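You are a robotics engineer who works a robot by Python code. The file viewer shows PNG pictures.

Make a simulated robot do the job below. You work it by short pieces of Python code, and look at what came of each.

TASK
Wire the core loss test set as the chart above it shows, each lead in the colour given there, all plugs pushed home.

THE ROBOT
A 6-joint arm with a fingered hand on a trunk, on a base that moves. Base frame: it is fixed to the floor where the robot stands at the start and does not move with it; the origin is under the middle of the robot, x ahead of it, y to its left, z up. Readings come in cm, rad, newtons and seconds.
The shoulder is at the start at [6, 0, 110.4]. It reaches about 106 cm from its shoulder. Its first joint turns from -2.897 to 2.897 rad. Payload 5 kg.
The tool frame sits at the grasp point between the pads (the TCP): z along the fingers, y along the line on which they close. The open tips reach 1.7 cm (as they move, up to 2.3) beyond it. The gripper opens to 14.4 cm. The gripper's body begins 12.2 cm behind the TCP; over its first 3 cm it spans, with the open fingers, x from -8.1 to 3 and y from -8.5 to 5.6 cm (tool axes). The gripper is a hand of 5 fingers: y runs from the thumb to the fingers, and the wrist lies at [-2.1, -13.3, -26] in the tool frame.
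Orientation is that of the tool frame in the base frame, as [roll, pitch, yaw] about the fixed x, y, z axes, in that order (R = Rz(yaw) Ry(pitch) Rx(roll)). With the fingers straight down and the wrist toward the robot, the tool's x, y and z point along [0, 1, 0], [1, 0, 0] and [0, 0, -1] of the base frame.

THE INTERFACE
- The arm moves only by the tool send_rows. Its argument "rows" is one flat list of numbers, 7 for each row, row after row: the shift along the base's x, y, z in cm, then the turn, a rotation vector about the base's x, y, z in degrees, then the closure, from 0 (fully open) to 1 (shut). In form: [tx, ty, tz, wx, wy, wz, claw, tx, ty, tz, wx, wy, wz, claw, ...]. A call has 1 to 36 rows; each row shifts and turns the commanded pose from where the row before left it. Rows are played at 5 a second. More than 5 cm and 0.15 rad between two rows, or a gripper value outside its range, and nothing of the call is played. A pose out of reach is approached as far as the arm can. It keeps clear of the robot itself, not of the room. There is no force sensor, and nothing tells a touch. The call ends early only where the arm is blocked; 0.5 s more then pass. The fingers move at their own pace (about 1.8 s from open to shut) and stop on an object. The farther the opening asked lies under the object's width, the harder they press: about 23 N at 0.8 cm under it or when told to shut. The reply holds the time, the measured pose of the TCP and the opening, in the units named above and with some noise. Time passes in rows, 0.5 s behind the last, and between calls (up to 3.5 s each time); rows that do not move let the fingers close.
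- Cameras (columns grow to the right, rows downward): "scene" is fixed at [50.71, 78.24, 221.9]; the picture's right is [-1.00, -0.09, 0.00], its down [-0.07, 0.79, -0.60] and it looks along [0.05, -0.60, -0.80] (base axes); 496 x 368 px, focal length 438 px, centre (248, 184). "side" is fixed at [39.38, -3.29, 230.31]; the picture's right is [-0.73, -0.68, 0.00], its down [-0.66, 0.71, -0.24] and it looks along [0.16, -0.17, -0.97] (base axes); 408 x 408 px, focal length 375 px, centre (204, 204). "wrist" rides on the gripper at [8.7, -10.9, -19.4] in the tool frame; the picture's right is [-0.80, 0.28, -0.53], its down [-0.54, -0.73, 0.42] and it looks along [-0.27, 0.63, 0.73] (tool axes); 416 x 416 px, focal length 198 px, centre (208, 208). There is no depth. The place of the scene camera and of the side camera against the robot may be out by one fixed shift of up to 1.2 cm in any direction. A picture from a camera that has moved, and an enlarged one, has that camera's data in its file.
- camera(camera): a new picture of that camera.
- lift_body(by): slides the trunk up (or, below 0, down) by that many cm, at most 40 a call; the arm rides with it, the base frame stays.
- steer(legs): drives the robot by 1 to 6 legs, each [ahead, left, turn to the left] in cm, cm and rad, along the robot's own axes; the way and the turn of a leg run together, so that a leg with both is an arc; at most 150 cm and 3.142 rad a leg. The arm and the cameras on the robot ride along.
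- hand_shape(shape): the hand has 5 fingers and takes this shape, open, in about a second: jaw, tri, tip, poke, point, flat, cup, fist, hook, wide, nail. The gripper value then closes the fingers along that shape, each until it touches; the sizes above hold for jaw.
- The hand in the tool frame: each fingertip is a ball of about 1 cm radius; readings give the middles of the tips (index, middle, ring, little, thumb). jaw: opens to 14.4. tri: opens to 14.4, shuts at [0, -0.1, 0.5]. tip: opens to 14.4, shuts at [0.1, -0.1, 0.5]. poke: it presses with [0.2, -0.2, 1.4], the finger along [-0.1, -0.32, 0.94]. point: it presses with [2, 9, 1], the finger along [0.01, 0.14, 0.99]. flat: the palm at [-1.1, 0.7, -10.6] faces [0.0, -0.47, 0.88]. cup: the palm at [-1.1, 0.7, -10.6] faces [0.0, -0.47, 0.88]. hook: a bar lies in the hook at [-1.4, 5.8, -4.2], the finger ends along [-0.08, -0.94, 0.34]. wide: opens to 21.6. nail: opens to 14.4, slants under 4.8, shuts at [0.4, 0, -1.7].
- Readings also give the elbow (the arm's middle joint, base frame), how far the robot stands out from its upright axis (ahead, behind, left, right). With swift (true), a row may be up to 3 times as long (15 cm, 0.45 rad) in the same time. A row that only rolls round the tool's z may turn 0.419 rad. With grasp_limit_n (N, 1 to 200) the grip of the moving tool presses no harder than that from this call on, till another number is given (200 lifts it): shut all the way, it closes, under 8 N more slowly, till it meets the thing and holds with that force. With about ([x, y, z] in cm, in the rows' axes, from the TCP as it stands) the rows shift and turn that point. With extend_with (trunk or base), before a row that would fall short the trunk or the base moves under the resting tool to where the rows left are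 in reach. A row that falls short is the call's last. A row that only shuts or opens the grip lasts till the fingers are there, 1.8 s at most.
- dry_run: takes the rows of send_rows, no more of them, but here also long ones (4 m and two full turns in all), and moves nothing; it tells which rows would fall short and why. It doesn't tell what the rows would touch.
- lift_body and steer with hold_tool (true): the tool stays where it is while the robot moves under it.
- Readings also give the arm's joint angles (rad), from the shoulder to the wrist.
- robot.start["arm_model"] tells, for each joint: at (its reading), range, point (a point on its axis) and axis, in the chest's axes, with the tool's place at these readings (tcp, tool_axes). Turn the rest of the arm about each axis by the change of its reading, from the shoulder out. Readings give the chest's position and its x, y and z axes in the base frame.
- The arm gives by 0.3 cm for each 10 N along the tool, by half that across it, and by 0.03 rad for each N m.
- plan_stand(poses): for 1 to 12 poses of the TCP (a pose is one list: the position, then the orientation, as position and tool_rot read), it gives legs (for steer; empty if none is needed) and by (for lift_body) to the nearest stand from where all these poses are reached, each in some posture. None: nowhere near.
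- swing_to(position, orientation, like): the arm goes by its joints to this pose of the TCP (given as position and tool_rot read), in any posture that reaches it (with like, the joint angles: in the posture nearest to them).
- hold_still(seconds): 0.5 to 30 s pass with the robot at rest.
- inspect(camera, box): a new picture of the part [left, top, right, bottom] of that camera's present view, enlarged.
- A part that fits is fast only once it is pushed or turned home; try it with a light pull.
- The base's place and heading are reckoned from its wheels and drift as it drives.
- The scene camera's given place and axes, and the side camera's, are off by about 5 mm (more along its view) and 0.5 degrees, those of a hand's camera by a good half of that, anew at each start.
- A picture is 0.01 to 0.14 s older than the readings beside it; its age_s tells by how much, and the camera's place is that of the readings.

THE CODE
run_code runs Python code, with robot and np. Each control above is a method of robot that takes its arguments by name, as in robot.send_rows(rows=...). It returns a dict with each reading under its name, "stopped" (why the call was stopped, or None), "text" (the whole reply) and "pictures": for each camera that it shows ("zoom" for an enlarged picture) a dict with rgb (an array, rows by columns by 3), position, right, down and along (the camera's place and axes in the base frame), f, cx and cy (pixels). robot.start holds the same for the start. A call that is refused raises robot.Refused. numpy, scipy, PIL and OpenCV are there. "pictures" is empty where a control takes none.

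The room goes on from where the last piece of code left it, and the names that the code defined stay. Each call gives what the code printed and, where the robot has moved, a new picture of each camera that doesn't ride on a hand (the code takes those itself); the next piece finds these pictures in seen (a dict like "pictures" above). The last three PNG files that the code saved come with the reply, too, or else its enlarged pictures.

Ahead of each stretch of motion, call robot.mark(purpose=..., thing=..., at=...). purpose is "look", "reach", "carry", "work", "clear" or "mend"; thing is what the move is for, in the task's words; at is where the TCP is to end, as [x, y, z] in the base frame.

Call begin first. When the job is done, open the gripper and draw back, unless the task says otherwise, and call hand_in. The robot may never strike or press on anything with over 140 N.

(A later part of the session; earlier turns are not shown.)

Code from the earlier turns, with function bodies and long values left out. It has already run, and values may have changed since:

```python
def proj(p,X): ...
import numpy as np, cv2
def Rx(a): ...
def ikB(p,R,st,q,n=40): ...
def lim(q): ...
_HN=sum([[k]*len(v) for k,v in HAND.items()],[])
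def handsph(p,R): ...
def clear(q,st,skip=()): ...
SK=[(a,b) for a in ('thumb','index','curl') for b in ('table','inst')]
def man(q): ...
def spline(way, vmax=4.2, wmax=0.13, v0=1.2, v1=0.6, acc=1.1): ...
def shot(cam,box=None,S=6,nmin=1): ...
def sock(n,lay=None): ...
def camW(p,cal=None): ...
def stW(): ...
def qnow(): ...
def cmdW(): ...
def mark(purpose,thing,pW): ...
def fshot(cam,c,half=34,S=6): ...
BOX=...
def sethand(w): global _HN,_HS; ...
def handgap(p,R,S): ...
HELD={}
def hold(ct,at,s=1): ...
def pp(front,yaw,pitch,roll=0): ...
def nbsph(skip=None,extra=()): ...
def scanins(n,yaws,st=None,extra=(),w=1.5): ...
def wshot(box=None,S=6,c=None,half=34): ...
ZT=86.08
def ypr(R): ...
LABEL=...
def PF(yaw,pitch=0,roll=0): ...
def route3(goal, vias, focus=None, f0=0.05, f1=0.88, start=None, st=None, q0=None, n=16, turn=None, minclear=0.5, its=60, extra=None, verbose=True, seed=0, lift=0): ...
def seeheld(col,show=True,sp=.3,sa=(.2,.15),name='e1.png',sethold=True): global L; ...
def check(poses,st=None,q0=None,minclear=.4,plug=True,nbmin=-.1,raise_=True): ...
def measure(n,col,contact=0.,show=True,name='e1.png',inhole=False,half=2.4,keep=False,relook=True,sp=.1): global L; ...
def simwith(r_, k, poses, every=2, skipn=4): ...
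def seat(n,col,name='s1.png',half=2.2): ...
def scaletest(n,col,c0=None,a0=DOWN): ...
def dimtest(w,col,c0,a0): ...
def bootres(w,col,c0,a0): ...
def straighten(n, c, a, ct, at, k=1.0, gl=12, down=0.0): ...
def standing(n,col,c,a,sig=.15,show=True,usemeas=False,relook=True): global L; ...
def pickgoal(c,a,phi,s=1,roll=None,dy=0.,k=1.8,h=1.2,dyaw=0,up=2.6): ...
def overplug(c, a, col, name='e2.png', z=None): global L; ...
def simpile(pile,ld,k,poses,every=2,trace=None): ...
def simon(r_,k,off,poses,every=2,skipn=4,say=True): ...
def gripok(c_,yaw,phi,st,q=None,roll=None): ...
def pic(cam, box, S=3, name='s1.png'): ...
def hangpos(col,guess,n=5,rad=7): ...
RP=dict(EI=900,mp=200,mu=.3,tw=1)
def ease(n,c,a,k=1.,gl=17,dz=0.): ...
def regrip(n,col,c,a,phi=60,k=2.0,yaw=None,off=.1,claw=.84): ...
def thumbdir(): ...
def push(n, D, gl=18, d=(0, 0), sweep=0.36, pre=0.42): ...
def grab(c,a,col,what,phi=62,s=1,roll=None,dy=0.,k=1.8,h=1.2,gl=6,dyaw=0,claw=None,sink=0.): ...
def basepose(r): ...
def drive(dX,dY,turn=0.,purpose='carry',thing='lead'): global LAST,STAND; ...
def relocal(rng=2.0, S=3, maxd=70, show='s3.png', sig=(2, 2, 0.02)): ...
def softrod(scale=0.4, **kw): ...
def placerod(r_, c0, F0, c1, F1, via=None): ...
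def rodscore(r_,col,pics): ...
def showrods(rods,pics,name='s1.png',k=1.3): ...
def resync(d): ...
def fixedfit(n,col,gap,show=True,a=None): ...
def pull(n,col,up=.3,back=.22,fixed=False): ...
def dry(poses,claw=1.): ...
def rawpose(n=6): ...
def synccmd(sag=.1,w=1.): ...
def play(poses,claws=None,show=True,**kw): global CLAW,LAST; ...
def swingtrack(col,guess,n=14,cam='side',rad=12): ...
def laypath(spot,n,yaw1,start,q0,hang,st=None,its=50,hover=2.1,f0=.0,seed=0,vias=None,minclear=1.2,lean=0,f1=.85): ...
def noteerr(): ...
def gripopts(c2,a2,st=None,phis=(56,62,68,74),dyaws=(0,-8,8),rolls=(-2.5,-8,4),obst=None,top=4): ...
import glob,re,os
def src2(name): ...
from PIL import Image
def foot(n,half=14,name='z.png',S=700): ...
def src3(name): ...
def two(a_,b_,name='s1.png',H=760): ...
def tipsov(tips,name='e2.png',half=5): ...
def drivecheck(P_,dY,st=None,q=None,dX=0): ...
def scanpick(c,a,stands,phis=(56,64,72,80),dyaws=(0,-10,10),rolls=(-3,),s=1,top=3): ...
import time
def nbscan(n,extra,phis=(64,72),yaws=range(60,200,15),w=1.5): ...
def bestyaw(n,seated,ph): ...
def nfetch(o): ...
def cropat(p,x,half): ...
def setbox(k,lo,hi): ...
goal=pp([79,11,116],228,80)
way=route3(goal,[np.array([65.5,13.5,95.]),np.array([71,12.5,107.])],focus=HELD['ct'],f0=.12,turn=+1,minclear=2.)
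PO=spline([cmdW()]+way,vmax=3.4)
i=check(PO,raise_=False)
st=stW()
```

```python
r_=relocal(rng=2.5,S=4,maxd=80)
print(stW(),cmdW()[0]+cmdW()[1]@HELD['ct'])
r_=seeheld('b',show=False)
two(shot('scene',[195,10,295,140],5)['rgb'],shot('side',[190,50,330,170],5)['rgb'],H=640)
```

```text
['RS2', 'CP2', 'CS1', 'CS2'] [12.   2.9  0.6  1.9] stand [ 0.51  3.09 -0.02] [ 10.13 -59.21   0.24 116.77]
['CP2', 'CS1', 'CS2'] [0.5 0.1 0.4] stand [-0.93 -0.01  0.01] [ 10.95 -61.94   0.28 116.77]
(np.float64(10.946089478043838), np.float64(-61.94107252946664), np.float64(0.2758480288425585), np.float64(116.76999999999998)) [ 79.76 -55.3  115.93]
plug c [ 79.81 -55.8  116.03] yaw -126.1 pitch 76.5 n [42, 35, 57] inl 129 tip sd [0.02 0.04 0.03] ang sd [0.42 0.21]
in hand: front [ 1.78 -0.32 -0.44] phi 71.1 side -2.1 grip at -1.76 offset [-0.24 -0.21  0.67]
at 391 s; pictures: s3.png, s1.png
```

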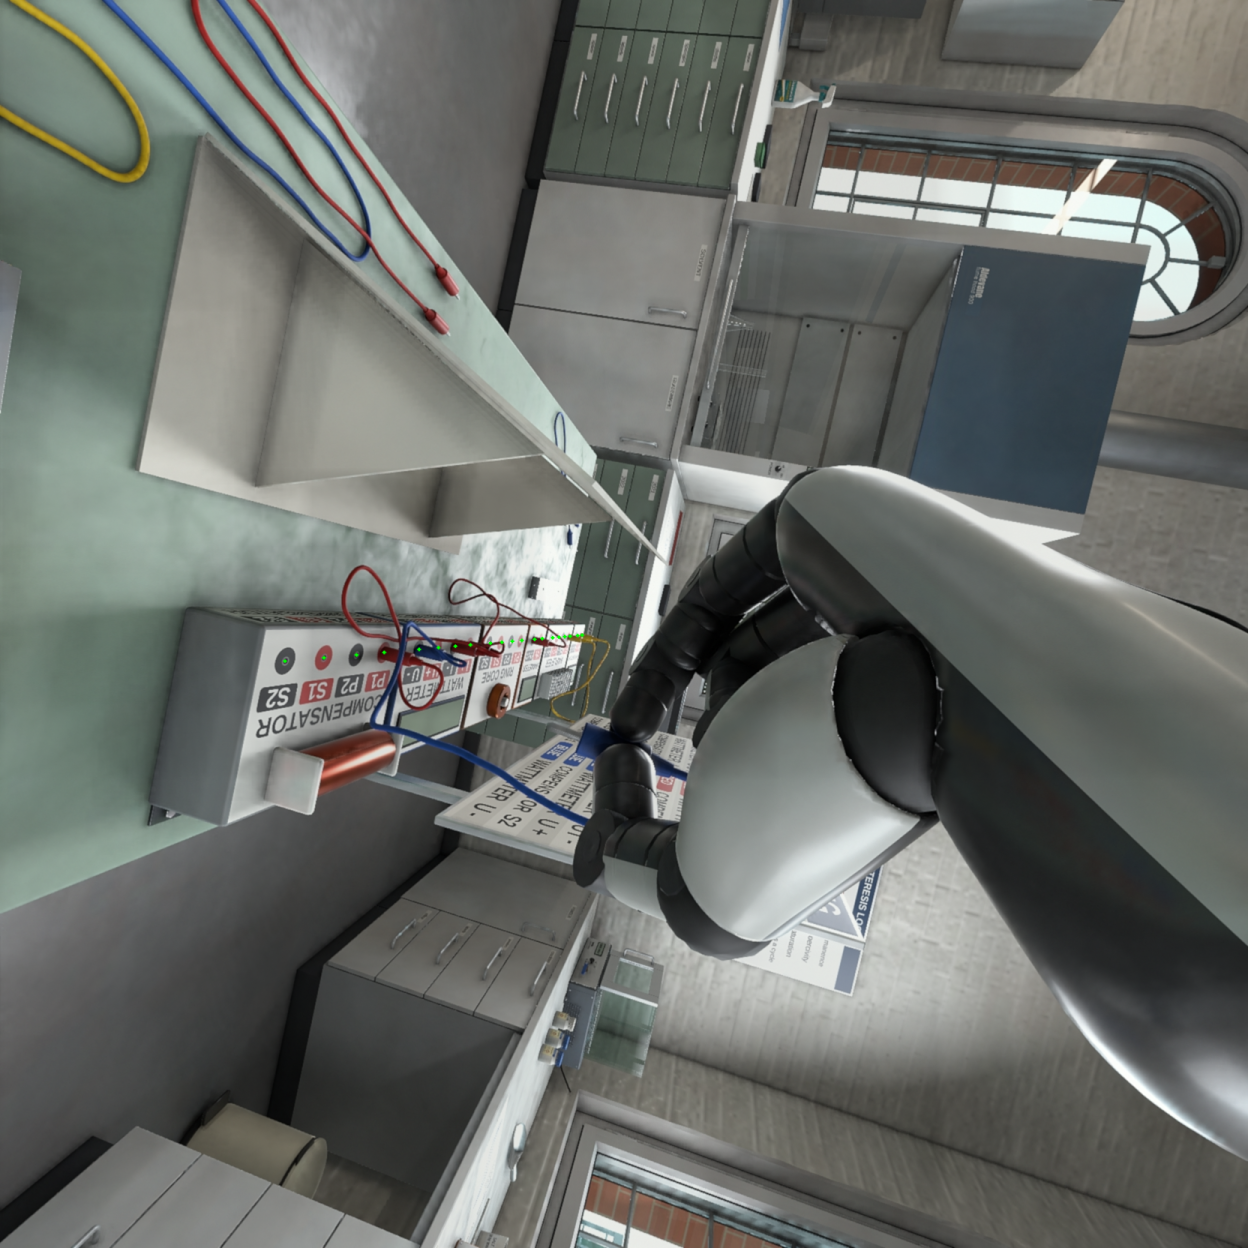

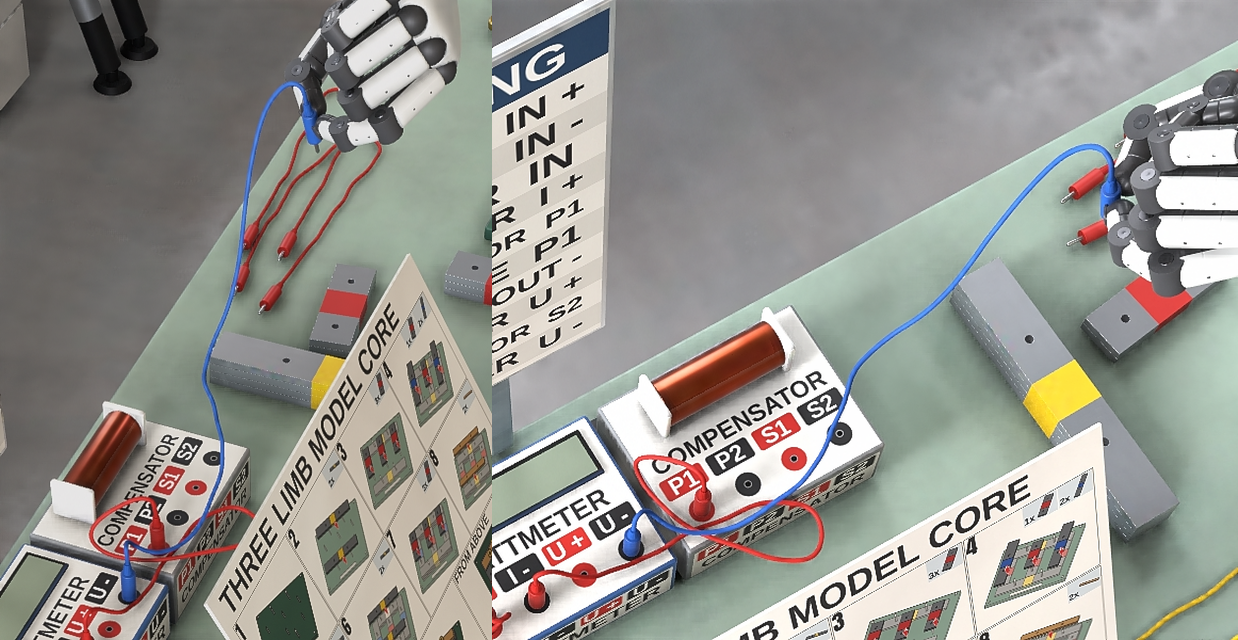

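```python
sethand(.9);scanins('CS1',[228,234,240,246])
sethand(.9);goal=pp(sock('CS1')+[0,0,2.1],236,90)
way=route3(goal,[np.array([82,-49,109.]),np.array([83.6,-40.5,100.])],focus=HELD['ct'],f0=.0,f1=.8,minclear=1.5)
PO=spline([cmdW()]+way,vmax=2.8);i=check(PO,raise_=True)
for k,P_ in enumerate(PO):print(k,np.round(P_[0]+P_[1]@HELD['ct'],1),ypr(P_[1]),round(float(clear(i['qs'][k],stW(),SK)[0]),1))
K=next(k for k,P_ in enumerate(PO) if (P_[0]+P_[1]@HELD['ct'])[2]<101)
mark('carry','blue lead, second plug to '+LABEL['CS1'],PO[-1][0]);play(PO[:K+1],1.0,grasp_limit_n=10)
two(shot('scene',[195,60,275,150],6)['rgb'],shot('side',[190,85,290,170],6)['rgb'],H=640)
```

```text
228 lim 1.06 man 10 clear -0.4 cam-yel arm 6.2 nb 5.5 index
234 lim 1.00 man 9 clear -0.4 cam-yel arm 8.0 nb 5.9 index
240 lim 0.92 man 8 clear -0.4 cam-yel arm 8.4 nb 6.2 index
246 lim 0.82 man 7 clear -0.4 cam-yel arm 8.1 nb 6.5 index
turn 8 [-5. -0.  0. -2.  0.  5. -2.  0.  1.] cost 17.1 n 11 lim 0.86 man 9.1 jump 0.13 clear (np.float64(1.7), 'cam', 'yel', 10) q [ 0.33  1.04  1.29 -1.27 -1.82  0.04]
n 12 lim 0.86 man 9.1 jump 0.14 clear 1.7 cam-yel@11 seated 6.3 plug 0.7
0 [ 80.2 -54.4 114.7] (-132, 79, 1) 6.7
1 [ 80.9 -52.6 112.8] (-134, 82, 1) 5.0
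2 [ 81.5 -50.6 110.7] (-135, 85, 1) 4.3
3 [ 82.1 -48.8 108.8] (-134, 84, 0) 4.3
4 [ 82.5 -46.9 106.9] (-131, 82, 0) 4.6
5 [ 83.  -44.9 105. ] (-128, 81, 0) 4.9
6 [ 83.4 -42.9 103. ] (-126, 84, 0) 4.9
7 [ 83.6 -41.1 100.8] (-125, 88, 0) 4.6
<string>:17: RuntimeWarning: invalid value encountered in arcsin
Traceback (most recent call last):
  File "code250", line 5, in <module>
    for k,P_ in enumerate(PO):print(k,np.round(P_[0]+P_[1]@HELD['ct'],1),ypr(P_[1]),round(float(clear(i['qs'][k],stW(),SK)[0]),1))
                                                                         ~~~^^^^^^^
ValueError: cannot convert float NaN to integer
at 391 s; pictures: none, as the robot has not moved
```

```python
def ypr(R):
    F=R@HELD['F'];a=F[:,0];l=F[:,1];return round(float(np.degrees(np.arctan2(l[1],l[0]))-90))%360,round(float(np.degrees(-np.arcsin(np.clip(a[2],-1,1))))),round(float(np.degrees(np.arcsin(np.clip(l[2],-1,1)))))
scanins('CS1',[195,200,205,210,215,220,225])
P_=pp(sock('CS1'),236,90);Hs=handsph(*P_);print(Hs[[n=='cam' for n in _HN]][:2])
# height of the yellow stack
A_=fshot('side',np.array([85,-59.5,ZT+2]));B_=fshot('scene',np.array([85,-59.5,ZT+2]))
lo,hi=BOX['yel'];pts=[np.array([x,y,z]) for x in (hi[0],) for y in (lo[1],hi[1]) for z in (ZT,hi[2])]
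from PIL import ImageDraw
def mk(p,pts,x,half):
    pw=camW(p);im=Image.fromarray(p['rgb'].copy());d=ImageDraw.Draw(im)
    for q_ in pts:
        u,v=proj(pw,q_);d.ellipse([u-1.5,v-1.5,u+1.5,v+1.5],fill=(255,0,255))
    return cropat(dict(p,rgb=np.array(im)),x,half)
two(mk(A_,pts,[87,-59.5,ZT+2],8),mk(B_,pts,[87,-59.5,ZT+2],8),H=600)
```

```text
195 lim 0.63 man 11 clear -3.5 palm-card arm -3.1 nb 3.0 index
200 lim 0.68 man 12 clear -2.4 palm-card arm -1.9 nb 3.4 index
205 lim 0.74 man 12 clear -1.2 palm-card arm -0.6 nb 3.8 index
210 lim 0.81 man 12 clear -0.4 cam-yel arm 0.8 nb 4.1 index
215 lim 0.89 man 12 clear -0.4 cam-yel arm 2.3 nb 4.5 index
220 lim 0.97 man 11 clear -0.4 cam-yel arm 3.8 nb 4.9 index
225 lim 1.07 man 11 clear -0.4 cam-yel arm 5.3 nb 5.3 index
[[ 80.83 -61.21  91.22   2.4 ]
 [ 80.87 -61.5   91.18   2.4 ]]
at 391 s; pictures: s1.png
```

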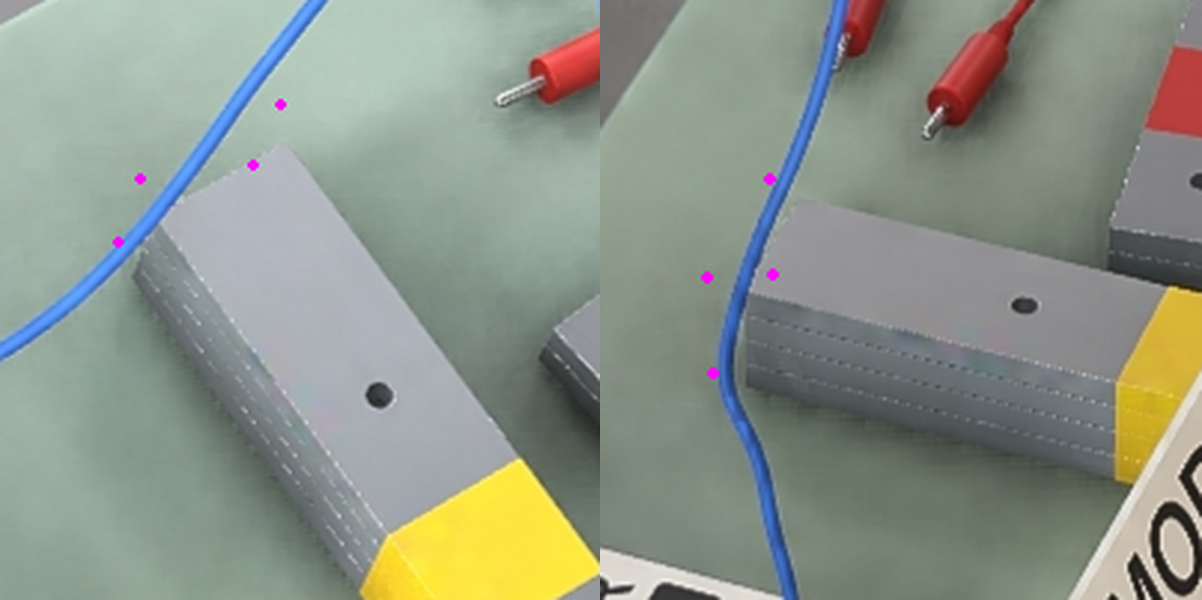

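```python
setbox('yel',[67,-61.7,84],[91,-57.3,89.1]);sethand(.9)
K=next(k for k,P_ in enumerate(PO) if (P_[0]+P_[1]@HELD['ct'])[2]<101)
mark('carry','blue lead, second plug to '+LABEL['CS1'],PO[-1][0]);play(PO[:K+1],1.0,grasp_limit_n=10)
two(shot('scene',[195,60,275,150],6)['rgb'],shot('side',[190,85,290,170],6)['rgb'],H=640)
```

```text
t 393.0 pinch [ 83.1  -41.06 102.44] err [ 0.05  0.41 -0.11] [-0.02  0.19  0.11] w 0.12 tips [0.54, 0.93, -1.39] [0.19, -1.47, -1.72] q [ 0.38  0.93  1.3  -1.29 -1.88  0.18] z 116.77
at 393 s; pictures: scene, side, s1.png
```

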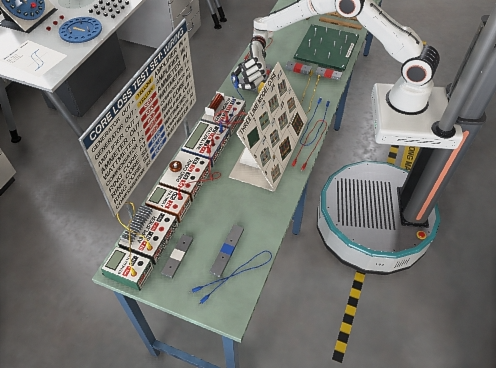

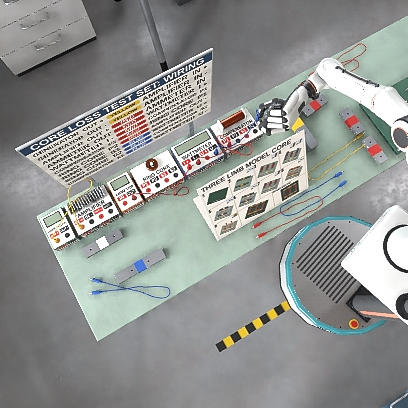

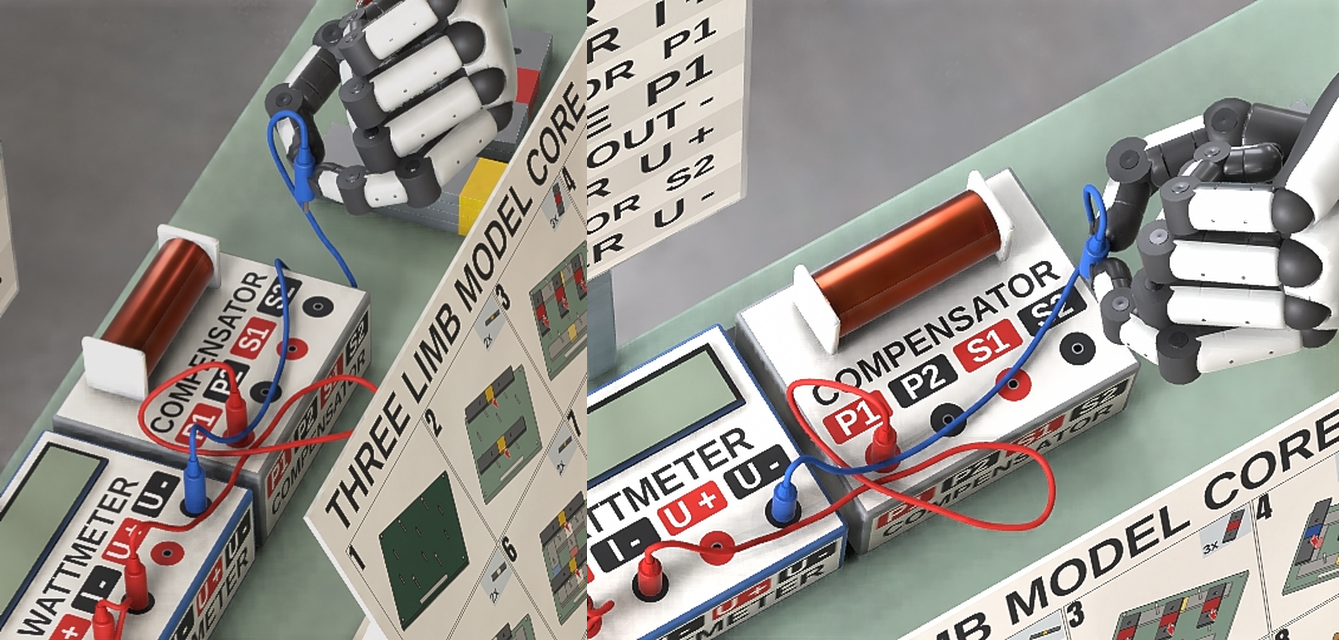

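```python
pic('wrist',[0,100,300,360],3,name='s2.png')
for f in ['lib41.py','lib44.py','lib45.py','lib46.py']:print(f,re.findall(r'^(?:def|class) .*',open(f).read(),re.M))
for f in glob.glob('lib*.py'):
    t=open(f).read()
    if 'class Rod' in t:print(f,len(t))
```

```text
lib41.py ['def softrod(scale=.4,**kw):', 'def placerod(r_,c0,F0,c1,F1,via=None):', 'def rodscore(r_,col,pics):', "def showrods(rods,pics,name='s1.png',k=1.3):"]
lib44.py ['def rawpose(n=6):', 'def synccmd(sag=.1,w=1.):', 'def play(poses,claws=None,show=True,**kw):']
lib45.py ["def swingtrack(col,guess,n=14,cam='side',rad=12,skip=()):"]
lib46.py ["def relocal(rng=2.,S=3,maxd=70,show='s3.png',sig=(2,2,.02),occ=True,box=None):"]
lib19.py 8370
at 393 s; pictures: s2.png
```

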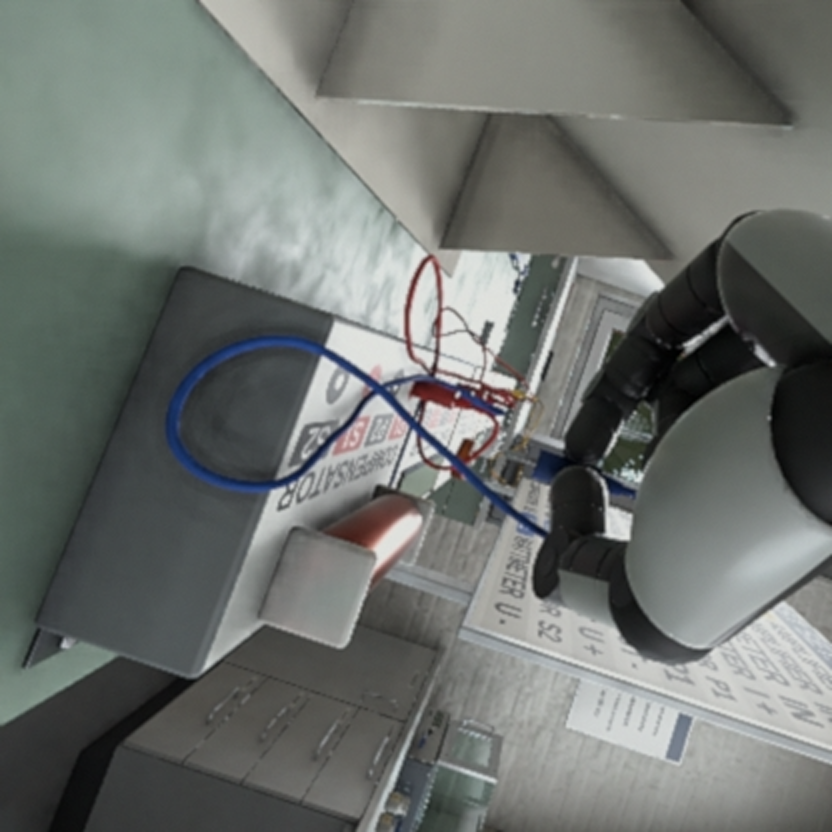

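```python
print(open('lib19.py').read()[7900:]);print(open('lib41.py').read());src2('simon');src2('drawrods');print(RP)
```

```text
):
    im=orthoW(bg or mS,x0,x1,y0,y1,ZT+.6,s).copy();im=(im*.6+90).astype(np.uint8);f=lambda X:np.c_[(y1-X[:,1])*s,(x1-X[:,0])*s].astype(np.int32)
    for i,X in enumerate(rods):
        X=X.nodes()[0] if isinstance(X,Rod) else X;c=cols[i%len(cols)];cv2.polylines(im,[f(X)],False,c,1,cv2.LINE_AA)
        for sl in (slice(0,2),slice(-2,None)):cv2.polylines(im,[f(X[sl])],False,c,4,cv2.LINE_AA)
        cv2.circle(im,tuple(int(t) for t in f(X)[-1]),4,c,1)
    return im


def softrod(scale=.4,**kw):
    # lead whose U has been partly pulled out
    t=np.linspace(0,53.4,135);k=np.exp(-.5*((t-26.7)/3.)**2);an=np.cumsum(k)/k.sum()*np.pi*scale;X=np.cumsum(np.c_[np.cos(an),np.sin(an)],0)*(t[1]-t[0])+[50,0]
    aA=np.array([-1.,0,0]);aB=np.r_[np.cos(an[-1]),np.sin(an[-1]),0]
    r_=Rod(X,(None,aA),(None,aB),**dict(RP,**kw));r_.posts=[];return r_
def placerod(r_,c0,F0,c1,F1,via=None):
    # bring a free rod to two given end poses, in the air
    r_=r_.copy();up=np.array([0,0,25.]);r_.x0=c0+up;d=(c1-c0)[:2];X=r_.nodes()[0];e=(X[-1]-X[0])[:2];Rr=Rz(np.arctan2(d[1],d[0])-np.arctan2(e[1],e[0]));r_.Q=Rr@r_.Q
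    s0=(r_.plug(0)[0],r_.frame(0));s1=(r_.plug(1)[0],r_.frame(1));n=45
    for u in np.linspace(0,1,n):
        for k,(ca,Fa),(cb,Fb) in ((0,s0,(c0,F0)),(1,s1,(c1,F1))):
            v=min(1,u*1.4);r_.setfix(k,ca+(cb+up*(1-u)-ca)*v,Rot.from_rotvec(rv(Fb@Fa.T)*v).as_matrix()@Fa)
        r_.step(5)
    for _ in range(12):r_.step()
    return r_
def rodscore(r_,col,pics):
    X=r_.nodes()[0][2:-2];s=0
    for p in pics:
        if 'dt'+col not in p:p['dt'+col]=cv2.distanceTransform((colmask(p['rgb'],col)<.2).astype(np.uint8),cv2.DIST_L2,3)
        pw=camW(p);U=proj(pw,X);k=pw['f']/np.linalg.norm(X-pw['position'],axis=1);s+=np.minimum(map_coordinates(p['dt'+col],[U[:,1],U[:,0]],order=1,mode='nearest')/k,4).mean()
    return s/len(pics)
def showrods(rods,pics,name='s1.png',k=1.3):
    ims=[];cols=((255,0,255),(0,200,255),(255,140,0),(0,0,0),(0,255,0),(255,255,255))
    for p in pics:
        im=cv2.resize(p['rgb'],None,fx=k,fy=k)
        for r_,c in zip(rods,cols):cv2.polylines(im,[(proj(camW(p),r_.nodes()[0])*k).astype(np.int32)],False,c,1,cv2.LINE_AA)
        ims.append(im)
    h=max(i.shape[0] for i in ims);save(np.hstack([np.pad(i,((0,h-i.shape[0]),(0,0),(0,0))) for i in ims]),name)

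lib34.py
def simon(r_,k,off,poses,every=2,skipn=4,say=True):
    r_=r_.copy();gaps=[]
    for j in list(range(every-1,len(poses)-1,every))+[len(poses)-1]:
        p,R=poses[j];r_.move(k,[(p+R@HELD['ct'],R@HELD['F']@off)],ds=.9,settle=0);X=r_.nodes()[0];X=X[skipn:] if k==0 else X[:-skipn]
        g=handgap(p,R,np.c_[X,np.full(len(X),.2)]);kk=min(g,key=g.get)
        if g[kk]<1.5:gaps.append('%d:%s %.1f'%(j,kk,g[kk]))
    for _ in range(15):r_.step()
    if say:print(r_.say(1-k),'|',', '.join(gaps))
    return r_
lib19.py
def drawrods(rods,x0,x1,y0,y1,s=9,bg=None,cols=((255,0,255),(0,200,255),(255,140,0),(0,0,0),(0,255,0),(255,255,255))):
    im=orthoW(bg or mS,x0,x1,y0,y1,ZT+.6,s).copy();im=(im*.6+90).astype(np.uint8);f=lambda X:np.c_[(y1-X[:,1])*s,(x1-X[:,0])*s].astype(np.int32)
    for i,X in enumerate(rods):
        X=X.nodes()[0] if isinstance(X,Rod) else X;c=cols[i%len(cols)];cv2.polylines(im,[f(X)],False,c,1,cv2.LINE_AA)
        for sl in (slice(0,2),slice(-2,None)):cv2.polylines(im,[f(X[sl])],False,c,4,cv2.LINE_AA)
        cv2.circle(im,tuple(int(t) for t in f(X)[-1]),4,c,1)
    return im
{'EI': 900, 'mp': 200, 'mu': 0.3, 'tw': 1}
at 393 s; pictures: none, as the robot has not moved
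```

```python
PS=[shot('scene',[195,60,275,150],6),shot('side',[190,85,290,170],6),wshot(box=[0,100,300,360],S=2)]
pc,Rc=cmdW();cN=pc+Rc@HELD['ct'];FN=Rc@HELD['F'];cH=np.array([79.8,-55.5,116.]);FH=PF(230,77)
t0=time.time();RS=[]
for s0 in range(0,360,60):
    for s1 in range(0,360,90):
        r_=softrod(.6);r_.posts=[sock('CP1'),sock('WI-')]
        off=Rx(np.radians(s1))
        r_=placerod(r_,sock('WU-'),PF(s0,90),cH,FH@off)
        r_.move(1,[(cN,FN@off)],ds=.9,settle=8)
        RS.append((rodscore(r_,'b',PS),s0,s1,r_,off))
    if time.time()-t0>200:break
RS.sort(key=lambda x:x[0]);print(time.time()-t0,[(round(x[0],2),x[1],x[2]) for x in RS[:8]])
showrods([x[3] for x in RS[:3]],PS,k=1.0)
```

```text
41.14300751686096 [(np.float64(2.48), 240, 90), (np.float64(2.5), 300, 90), (np.float64(2.59), 0, 90), (np.float64(2.79), 60, 90), (np.float64(2.92), 240, 0), (np.float64(3.0), 120, 180), (np.float64(3.03), 240, 180), (np.float64(3.03), 180, 0)]
at 393 s; pictures: s1.png
```

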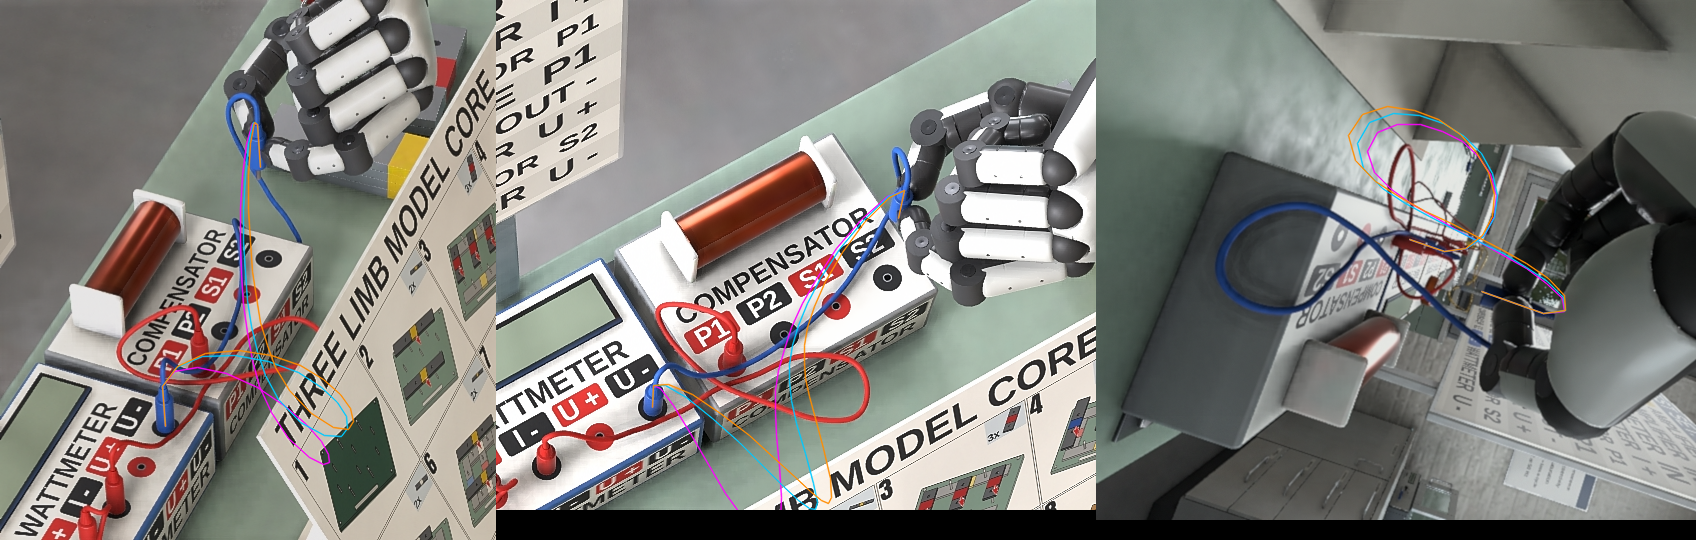

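```python
sethand(.9);st=stW();q0=qnow()
for yaw,pit in ((236,90),(248,90),(258,88),(245,100)):
    for pos in ([78,-45,104],[76,-45,102],[78,-38,102],[76,-38,99],[78,-31,100],[76,-31,98],[78,-36,97]):
        P_=pp(pos,yaw,pit);q,ok=ikB(*P_,st,q0,40);cl=clear(q,st,SK)
        print(yaw,pit,pos,'ok' if ok else 'NO','lim %.2f man %.0f clear %.1f %s-%s'%(lim(q),man(q),*cl),'nb %.1f'%min(handgap(*P_,nbsph()).values()))
```

```text
236 90 [78, -45, 104] ok lim 0.90 man 10 clear -0.5 index-card nb 18.3
236 90 [76, -45, 102] ok lim 0.93 man 11 clear -2.8 index-card nb 18.2
236 90 [78, -38, 102] ok lim 1.00 man 11 clear -0.8 index-card nb 12.3
236 90 [76, -38, 99] ok lim 0.93 man 11 clear -3.2 index-card nb 11.8
236 90 [78, -31, 100] ok lim 1.00 man 11 clear -1.1 index-card nb 7.0
236 90 [76, -31, 98] ok lim 0.93 man 11 clear -3.4 index-card nb 6.8
236 90 [78, -36, 97] ok lim 1.01 man 11 clear -1.5 index-card nb 8.5
248 90 [78, -45, 104] ok lim 0.62 man 8 clear -0.4 index-card nb 18.6
248 90 [76, -45, 102] ok lim 0.67 man 8 clear -2.7 index-card nb 18.5
248 90 [78, -38, 102] ok lim 0.77 man 9 clear -0.7 index-card nb 12.2
248 90 [76, -38, 99] ok lim 0.82 man 9 clear -3.1 index-card nb 11.6
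248 90 [78, -31, 100] ok lim 0.90 man 9 clear -1.0 index-card nb 6.6
248 90 [76, -31, 98] ok lim 0.94 man 10 clear -3.2 index-card nb 6.0
248 90 [78, -36, 97] ok lim 0.84 man 9 clear -1.4 index-card nb 8.3
258 88 [78, -45, 104] ok lim 0.33 man 5 clear 0.0 index-card nb 18.7
258 88 [76, -45, 102] ok lim 0.41 man 6 clear -2.3 index-card nb 18.3
258 88 [78, -38, 102] ok lim 0.52 man 6 clear -0.3 index-card nb 12.0
258 88 [76, -38, 99] ok lim 0.60 man 7 clear -2.7 index-card nb 11.2
258 88 [78, -31, 100] ok lim 0.67 man 7 clear -0.6 index-card nb 6.2
258 88 [76, -31, 98] ok lim 0.72 man 8 clear -2.9 index-card nb 5.3
258 88 [78, -36, 97] ok lim 0.61 man 6 clear -1.0 index-card nb 8.0
245 100 [78, -45, 104] ok lim 0.58 man 8 clear -0.7 index-card nb 18.8
245 100 [76, -45, 102] ok lim 0.61 man 9 clear -3.0 index-card nb 18.7
245 100 [78, -38, 102] ok lim 0.73 man 9 clear -1.0 index-card nb 12.4
245 100 [76, -38, 99] ok lim 0.76 man 10 clear -3.4 index-card nb 11.8
245 100 [78, -31, 100] ok lim 0.85 man 10 clear -1.3 index-card nb 6.7
245 100 [76, -31, 98] ok lim 0.88 man 10 clear -3.6 index-card nb 6.3
245 100 [78, -36, 97] ok lim 0.79 man 9 clear -1.8 index-card nb 8.6
at 393 s; pictures: none, as the robot has not moved
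```

```python
sethand(.9)
W_=[pp([82.3,-43,108],236,90),pp([79.5,-44,114],236,88),pp([73,-44,115],236,88)]
PO=spline([cmdW()]+W_,vmax=2.6);i=check(PO,minclear=1.5)
print([round(float(clear(q,stW(),SK)[0]),1) for q in i['qs']])
mark('mend','slack of the blue lead, off the compensator sockets',PO[-1][0]);play(PO,1.0,grasp_limit_n=10)
two(shot('scene',[195,40,295,150],5)['rgb'],shot('side',[190,85,300,180],5)['rgb'],H=600);pic('wrist',[0,80,300,360],3,name='s2.png')
```

```text
n 10 lim 0.83 man 9.1 jump 0.10 clear 3.5 index-card@9 seated 13.1 plug 4.1
[4.7, 4.7, 4.5, 4.2, 4.0, 4.3, 4.0, 3.8, 3.6, 3.5]
t 395.5 pinch [ 72.24 -43.85 116.59] err [-0.22  0.56 -0.19] [ 0.2   0.06 -0.11] w 0.12 tips [0.54, 0.93, -1.39] [0.19, -1.47, -1.72] q [ 0.45  0.46  1.7  -1.27 -2.    0.28] z 116.77
at 396 s; pictures: scene, side, s1.png, s2.png
```

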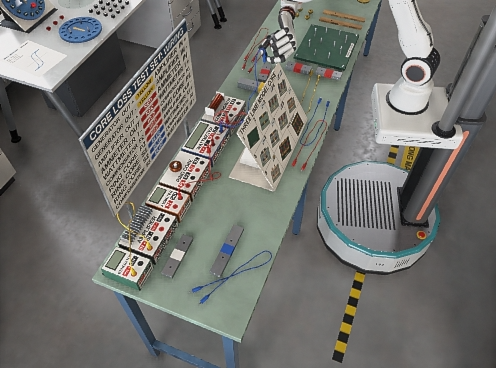

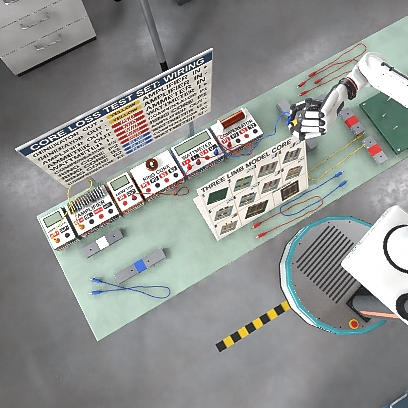

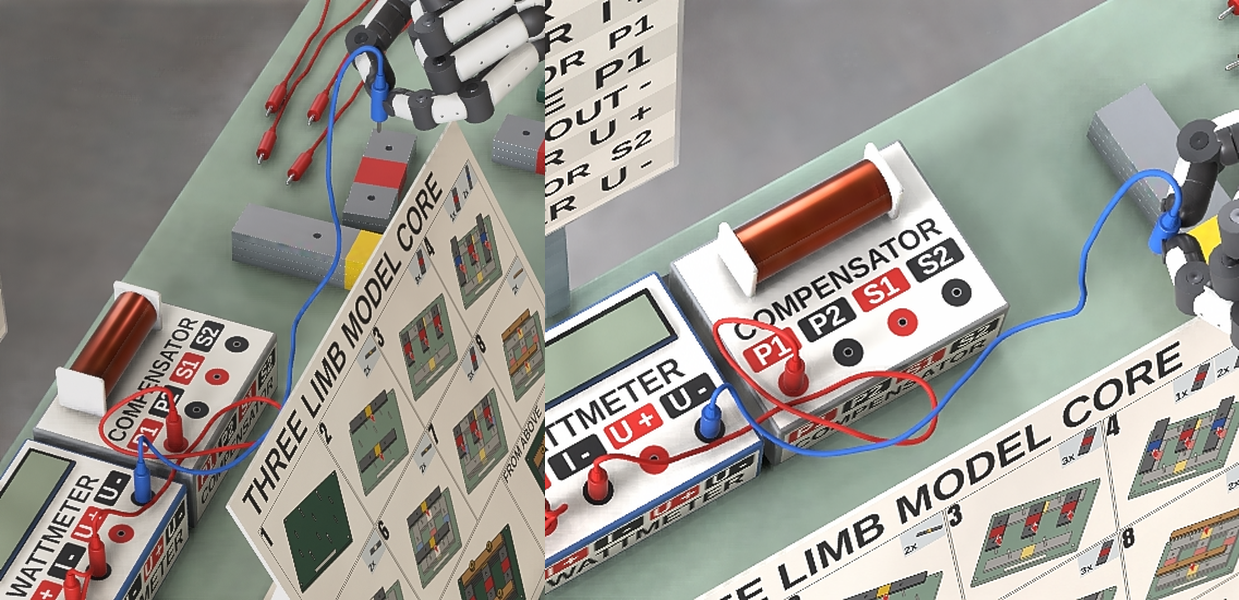

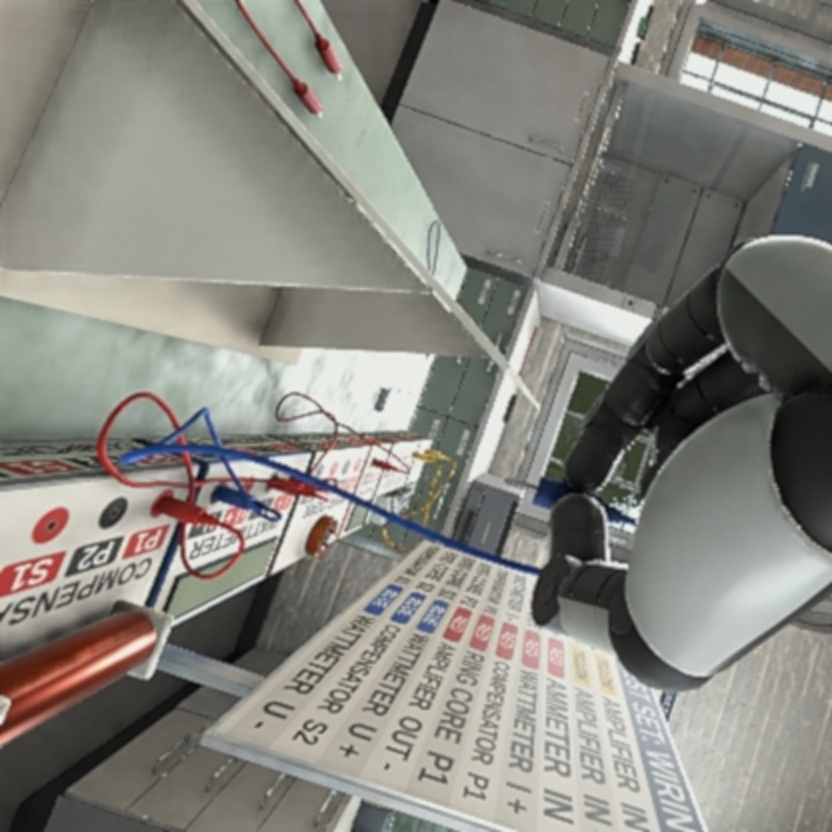

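```python
W_=[pp([75.3,-37,113.5],237,88),pp([79.3,-33,108],238,90),pp([80.3,-33.5,101.5],238,90),pp([82.6,-36.6,96.8],237,90),pp(sock('CS1')+[0,0,2.1],236,90)]
PO=spline([cmdW()]+W_,vmax=2.4);i=check(PO,minclear=1.)
print([round(float(clear(q,stW(),SK)[0]),1) for q in i['qs']])
K=next(k for k,P_ in enumerate(PO) if (P_[0]+P_[1]@HELD['ct'])[2]<100)
mark('carry','blue lead, second plug to '+LABEL['CS1'],PO[-1][0]);play(PO[:K+1],1.0,grasp_limit_n=10)
two(shot('scene',[195,60,275,150],6)['rgb'],shot('side',[190,85,290,170],6)['rgb'],H=600);pic('wrist',[0,80,300,360],3,name='s2.png')
```

```text
n 15 lim 0.88 man 9.2 jump 0.06 clear 0.7 index-card@5 seated 6.3 plug 0.7
Traceback (most recent call last):
  File "code259", line 2, in <module>
    PO=spline([cmdW()]+W_,vmax=2.4);i=check(PO,minclear=1.)
                                      ~~~~~^^^^^^^^^^^^^^^^
RuntimeError: not safe: n 15 lim 0.88 man 9.2 jump 0.06 clear 0.7 index-card@5 seated 6.3 plug 0.7
at 396 s; pictures: none, as the robot has not moved
```

```python
W_=[pp([76,-37.5,114.2],237,88),pp([80.3,-33.3,108.5],238,90),pp([80.7,-33.5,101.5],238,90),pp([82.6,-36.6,96.8],237,90),pp(sock('CS1')+[0,0,2.1],236,90)]
PO=spline([cmdW()]+W_,vmax=2.4);i=check(PO,minclear=1.2)
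print([round(float(clear(q,stW(),SK)[0]),1) for q in i['qs']])
K=next(k for k,P_ in enumerate(PO) if (P_[0]+P_[1]@HELD['ct'])[2]<100)
mark('carry','blue lead, second plug to '+LABEL['CS1'],PO[-1][0]);play(PO[:K+1],1.0,grasp_limit_n=10)
two(shot('scene',[195,60,275,150],6)['rgb'],shot('side',[190,85,290,170],6)['rgb'],H=600);pic('wrist',[0,80,300,360],3,name='s2.png')
```

```text
n 15 lim 0.88 man 9.2 jump 0.06 clear 1.8 cam-yel@14 seated 6.3 plug 0.7
[3.5, 3.5, 3.4, 3.0, 2.2, 2.0, 2.4, 2.3, 2.0, 1.8, 2.1, 2.6, 3.1, 2.2, 1.8]
t 398.3 pinch [ 80.42 -34.23 101.45] err [-0.25  0.56 -0.06] [0.18 0.19 0.2 ] w 0.13 tips [0.54, 0.93, -1.39] [0.19, -1.47, -1.72] q [ 0.28  0.9   1.4  -1.25 -1.82  0.07] z 116.77
at 398 s; pictures: scene, side, s1.png, s2.png
```

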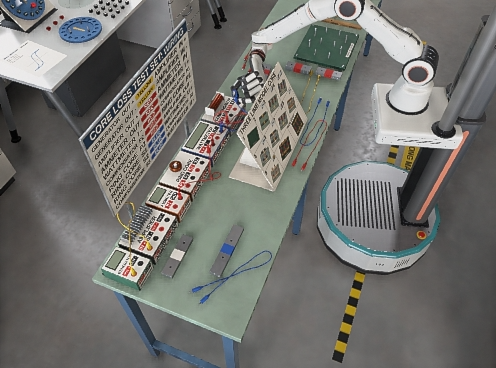

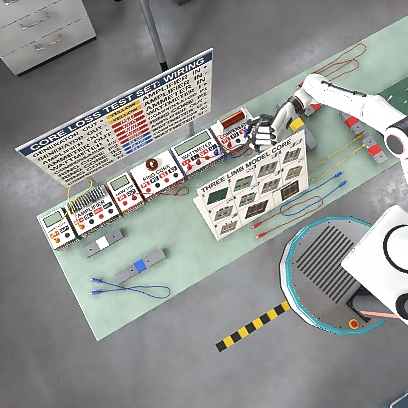

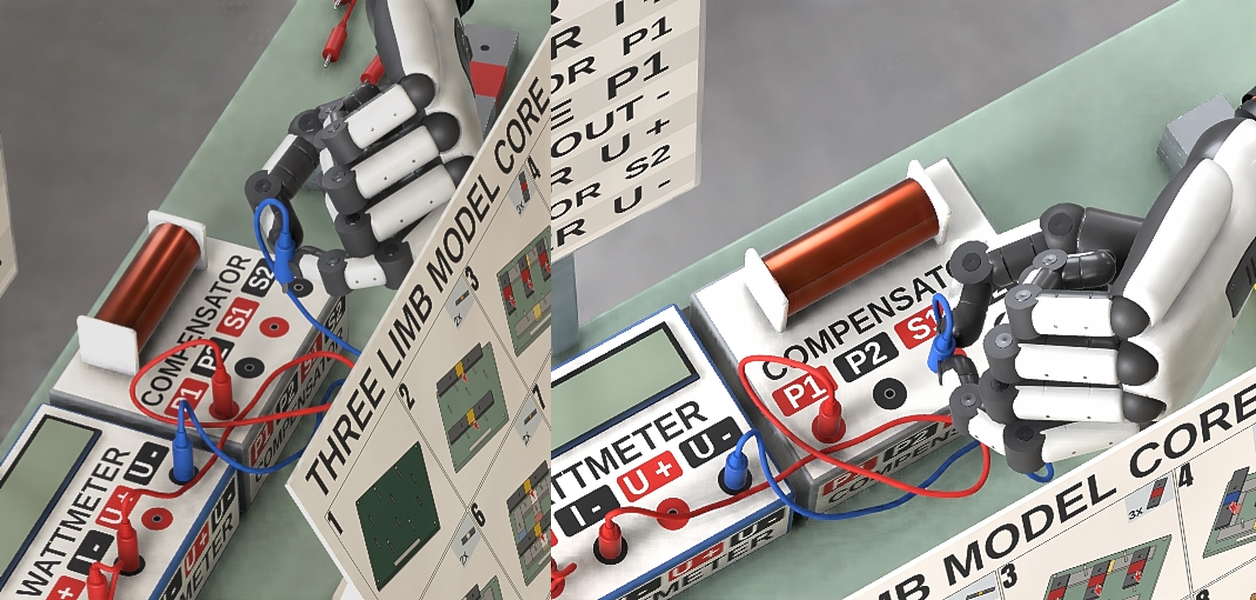

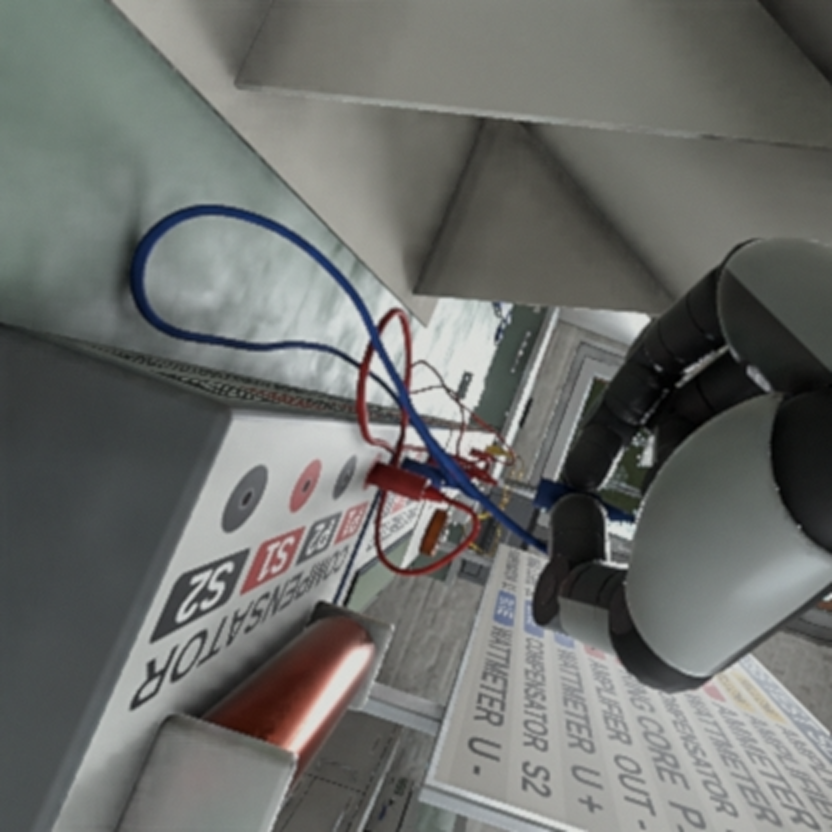

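```python
play(PO[K+1:],1.0,grasp_limit_n=10)
c,a,ct,at=measure('CS1','b',keep=True)
pic('wrist',[60,140,260,300],4,name='s2.png')
```

```text
t 399.7 pinch [ 82.57 -37.32  95.83] err [-0.2   0.53 -0.14] [0.11 0.28 0.3 ] w 0.14 tips [0.54, 0.93, -1.39] [0.19, -1.47, -1.72] q [ 0.33  1.05  1.28 -1.26 -1.82  0.04] z 116.77
sockets 0 / 2 dvW [ 0.04 -0.03 -0.07] [-0.    0.01  0.11] med 19.6
n [47, 38, 51] inl 124 dw [ 0.06  0.01 -0.02] | in hand [ 1.69 -0.36 -0.32] phi 67.4 side -2.9 moved tip [-0.12 -0.05  0.21] | tip-sock [0.24 0.15 0.66] sd [0.02 0.03] gap 2.06 lean [-2.72 -2.65]
at 400 s; pictures: scene, side, e1.png, s2.png
```

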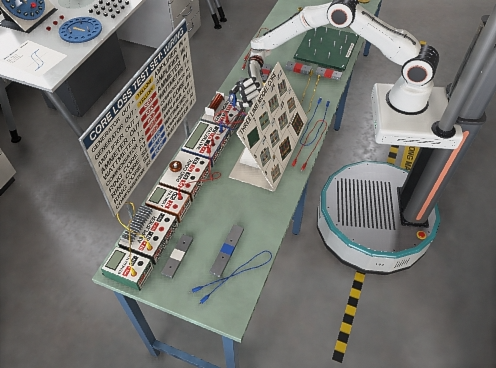

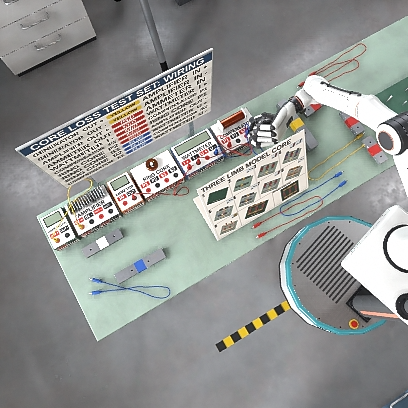

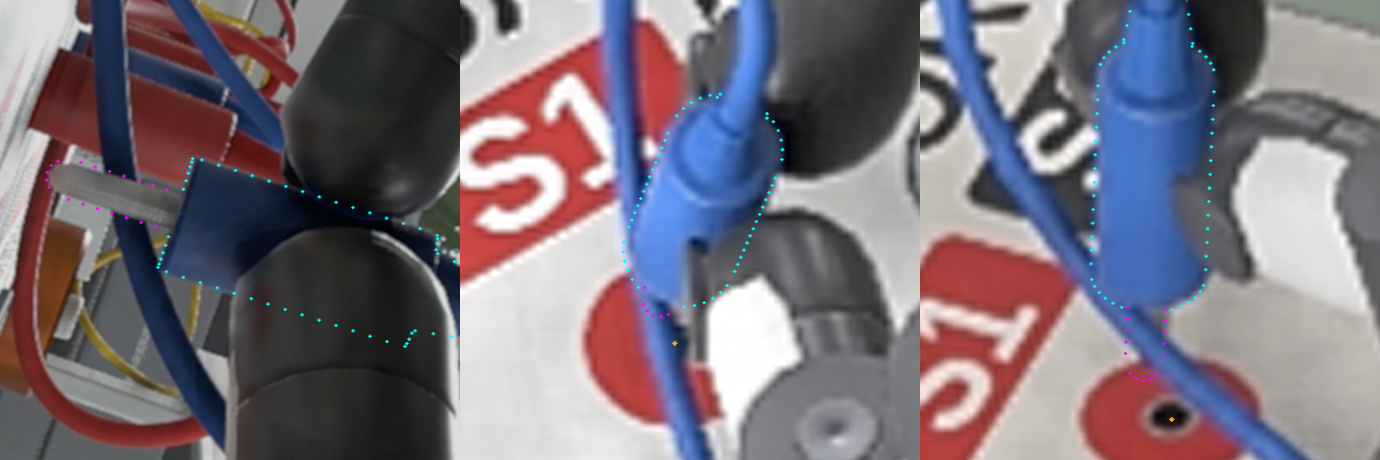

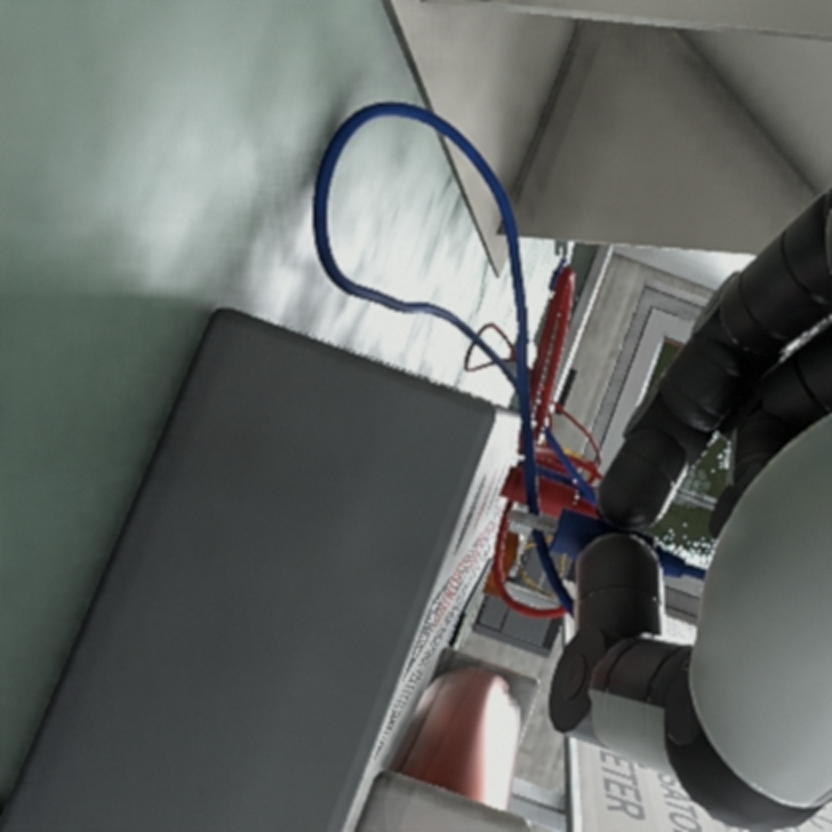

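```python
hold(ct,at,1);sethand(.9);so=sock('CS1')
pc,Rc=cmdW();dv=(pc+Rc@ct)-c;print('cmd-true',dv)
scanins('CS1',[240,244,248,252]);sethand(.9)
W_=[pp(so+dv+[-.5,2.2,1.85],242,90),pp(so+dv+[-1.1,4.8,1.8],248,90)]
P1=spline([cmdW()]+W_,vmax=1.3,v0=.8,v1=.5);P2=spline([P1[-1],pp(so+dv+[-.3,1.5,1.8],247,90),pp(so+dv+[0,0,1.8],246,90)],vmax=1.6,v0=.8,v1=.5)
PO=P1+P2;i=check(PO,minclear=.8)
mark('mend','cord off '+LABEL['CS1'],PO[-1][0]);play(PO,1.0,grasp_limit_n=10)
c,a,ct,at=measure('CS1','b')
```

```text
cmd-true [-0.06  0.02  0.09]
240 lim 0.94 man 8 clear 0.9 cam-yel arm 8.1 nb 6.3 index
244 lim 0.88 man 7 clear 0.9 cam-yel arm 7.9 nb 6.4 index
248 lim 0.78 man 6 clear 0.9 cam-yel arm 7.6 nb 6.6 index
252 lim 0.65 man 5 clear 0.7 thumb-coil arm 7.0 nb 6.7 index
n 9 lim 0.83 man 6.8 jump 0.07 clear 1.4 thumb-coil@8 seated 3.0 plug 0.5
t 402.0 pinch [ 82.68 -37.29  95.6 ] err [-0.1   0.66 -0.17] [0.16 0.31 0.01] w 0.16 tips [0.54, 0.93, -1.39] [0.19, -1.47, -1.72] q [ 0.31  1.17  1.01 -1.29 -2.04  0.3 ] z 116.77
sockets 1 / 1 dvW [ 0.   -0.01 -0.07] [-0.08  0.02 -0.  ] med 0.2
n [52, 44, 58] inl 146 dw [ 0.03  0.   -0.02] | in hand [ 1.68 -0.32 -0.33] phi 69.4 side -3.0 moved tip [ 0.01  0.03 -0.06] | tip-sock [-0.07 -0.03  0.38] sd [0.02 0.03] gap 1.78 lean [0.72 2.03]
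at 402 s; pictures: scene, side, e1.png
```

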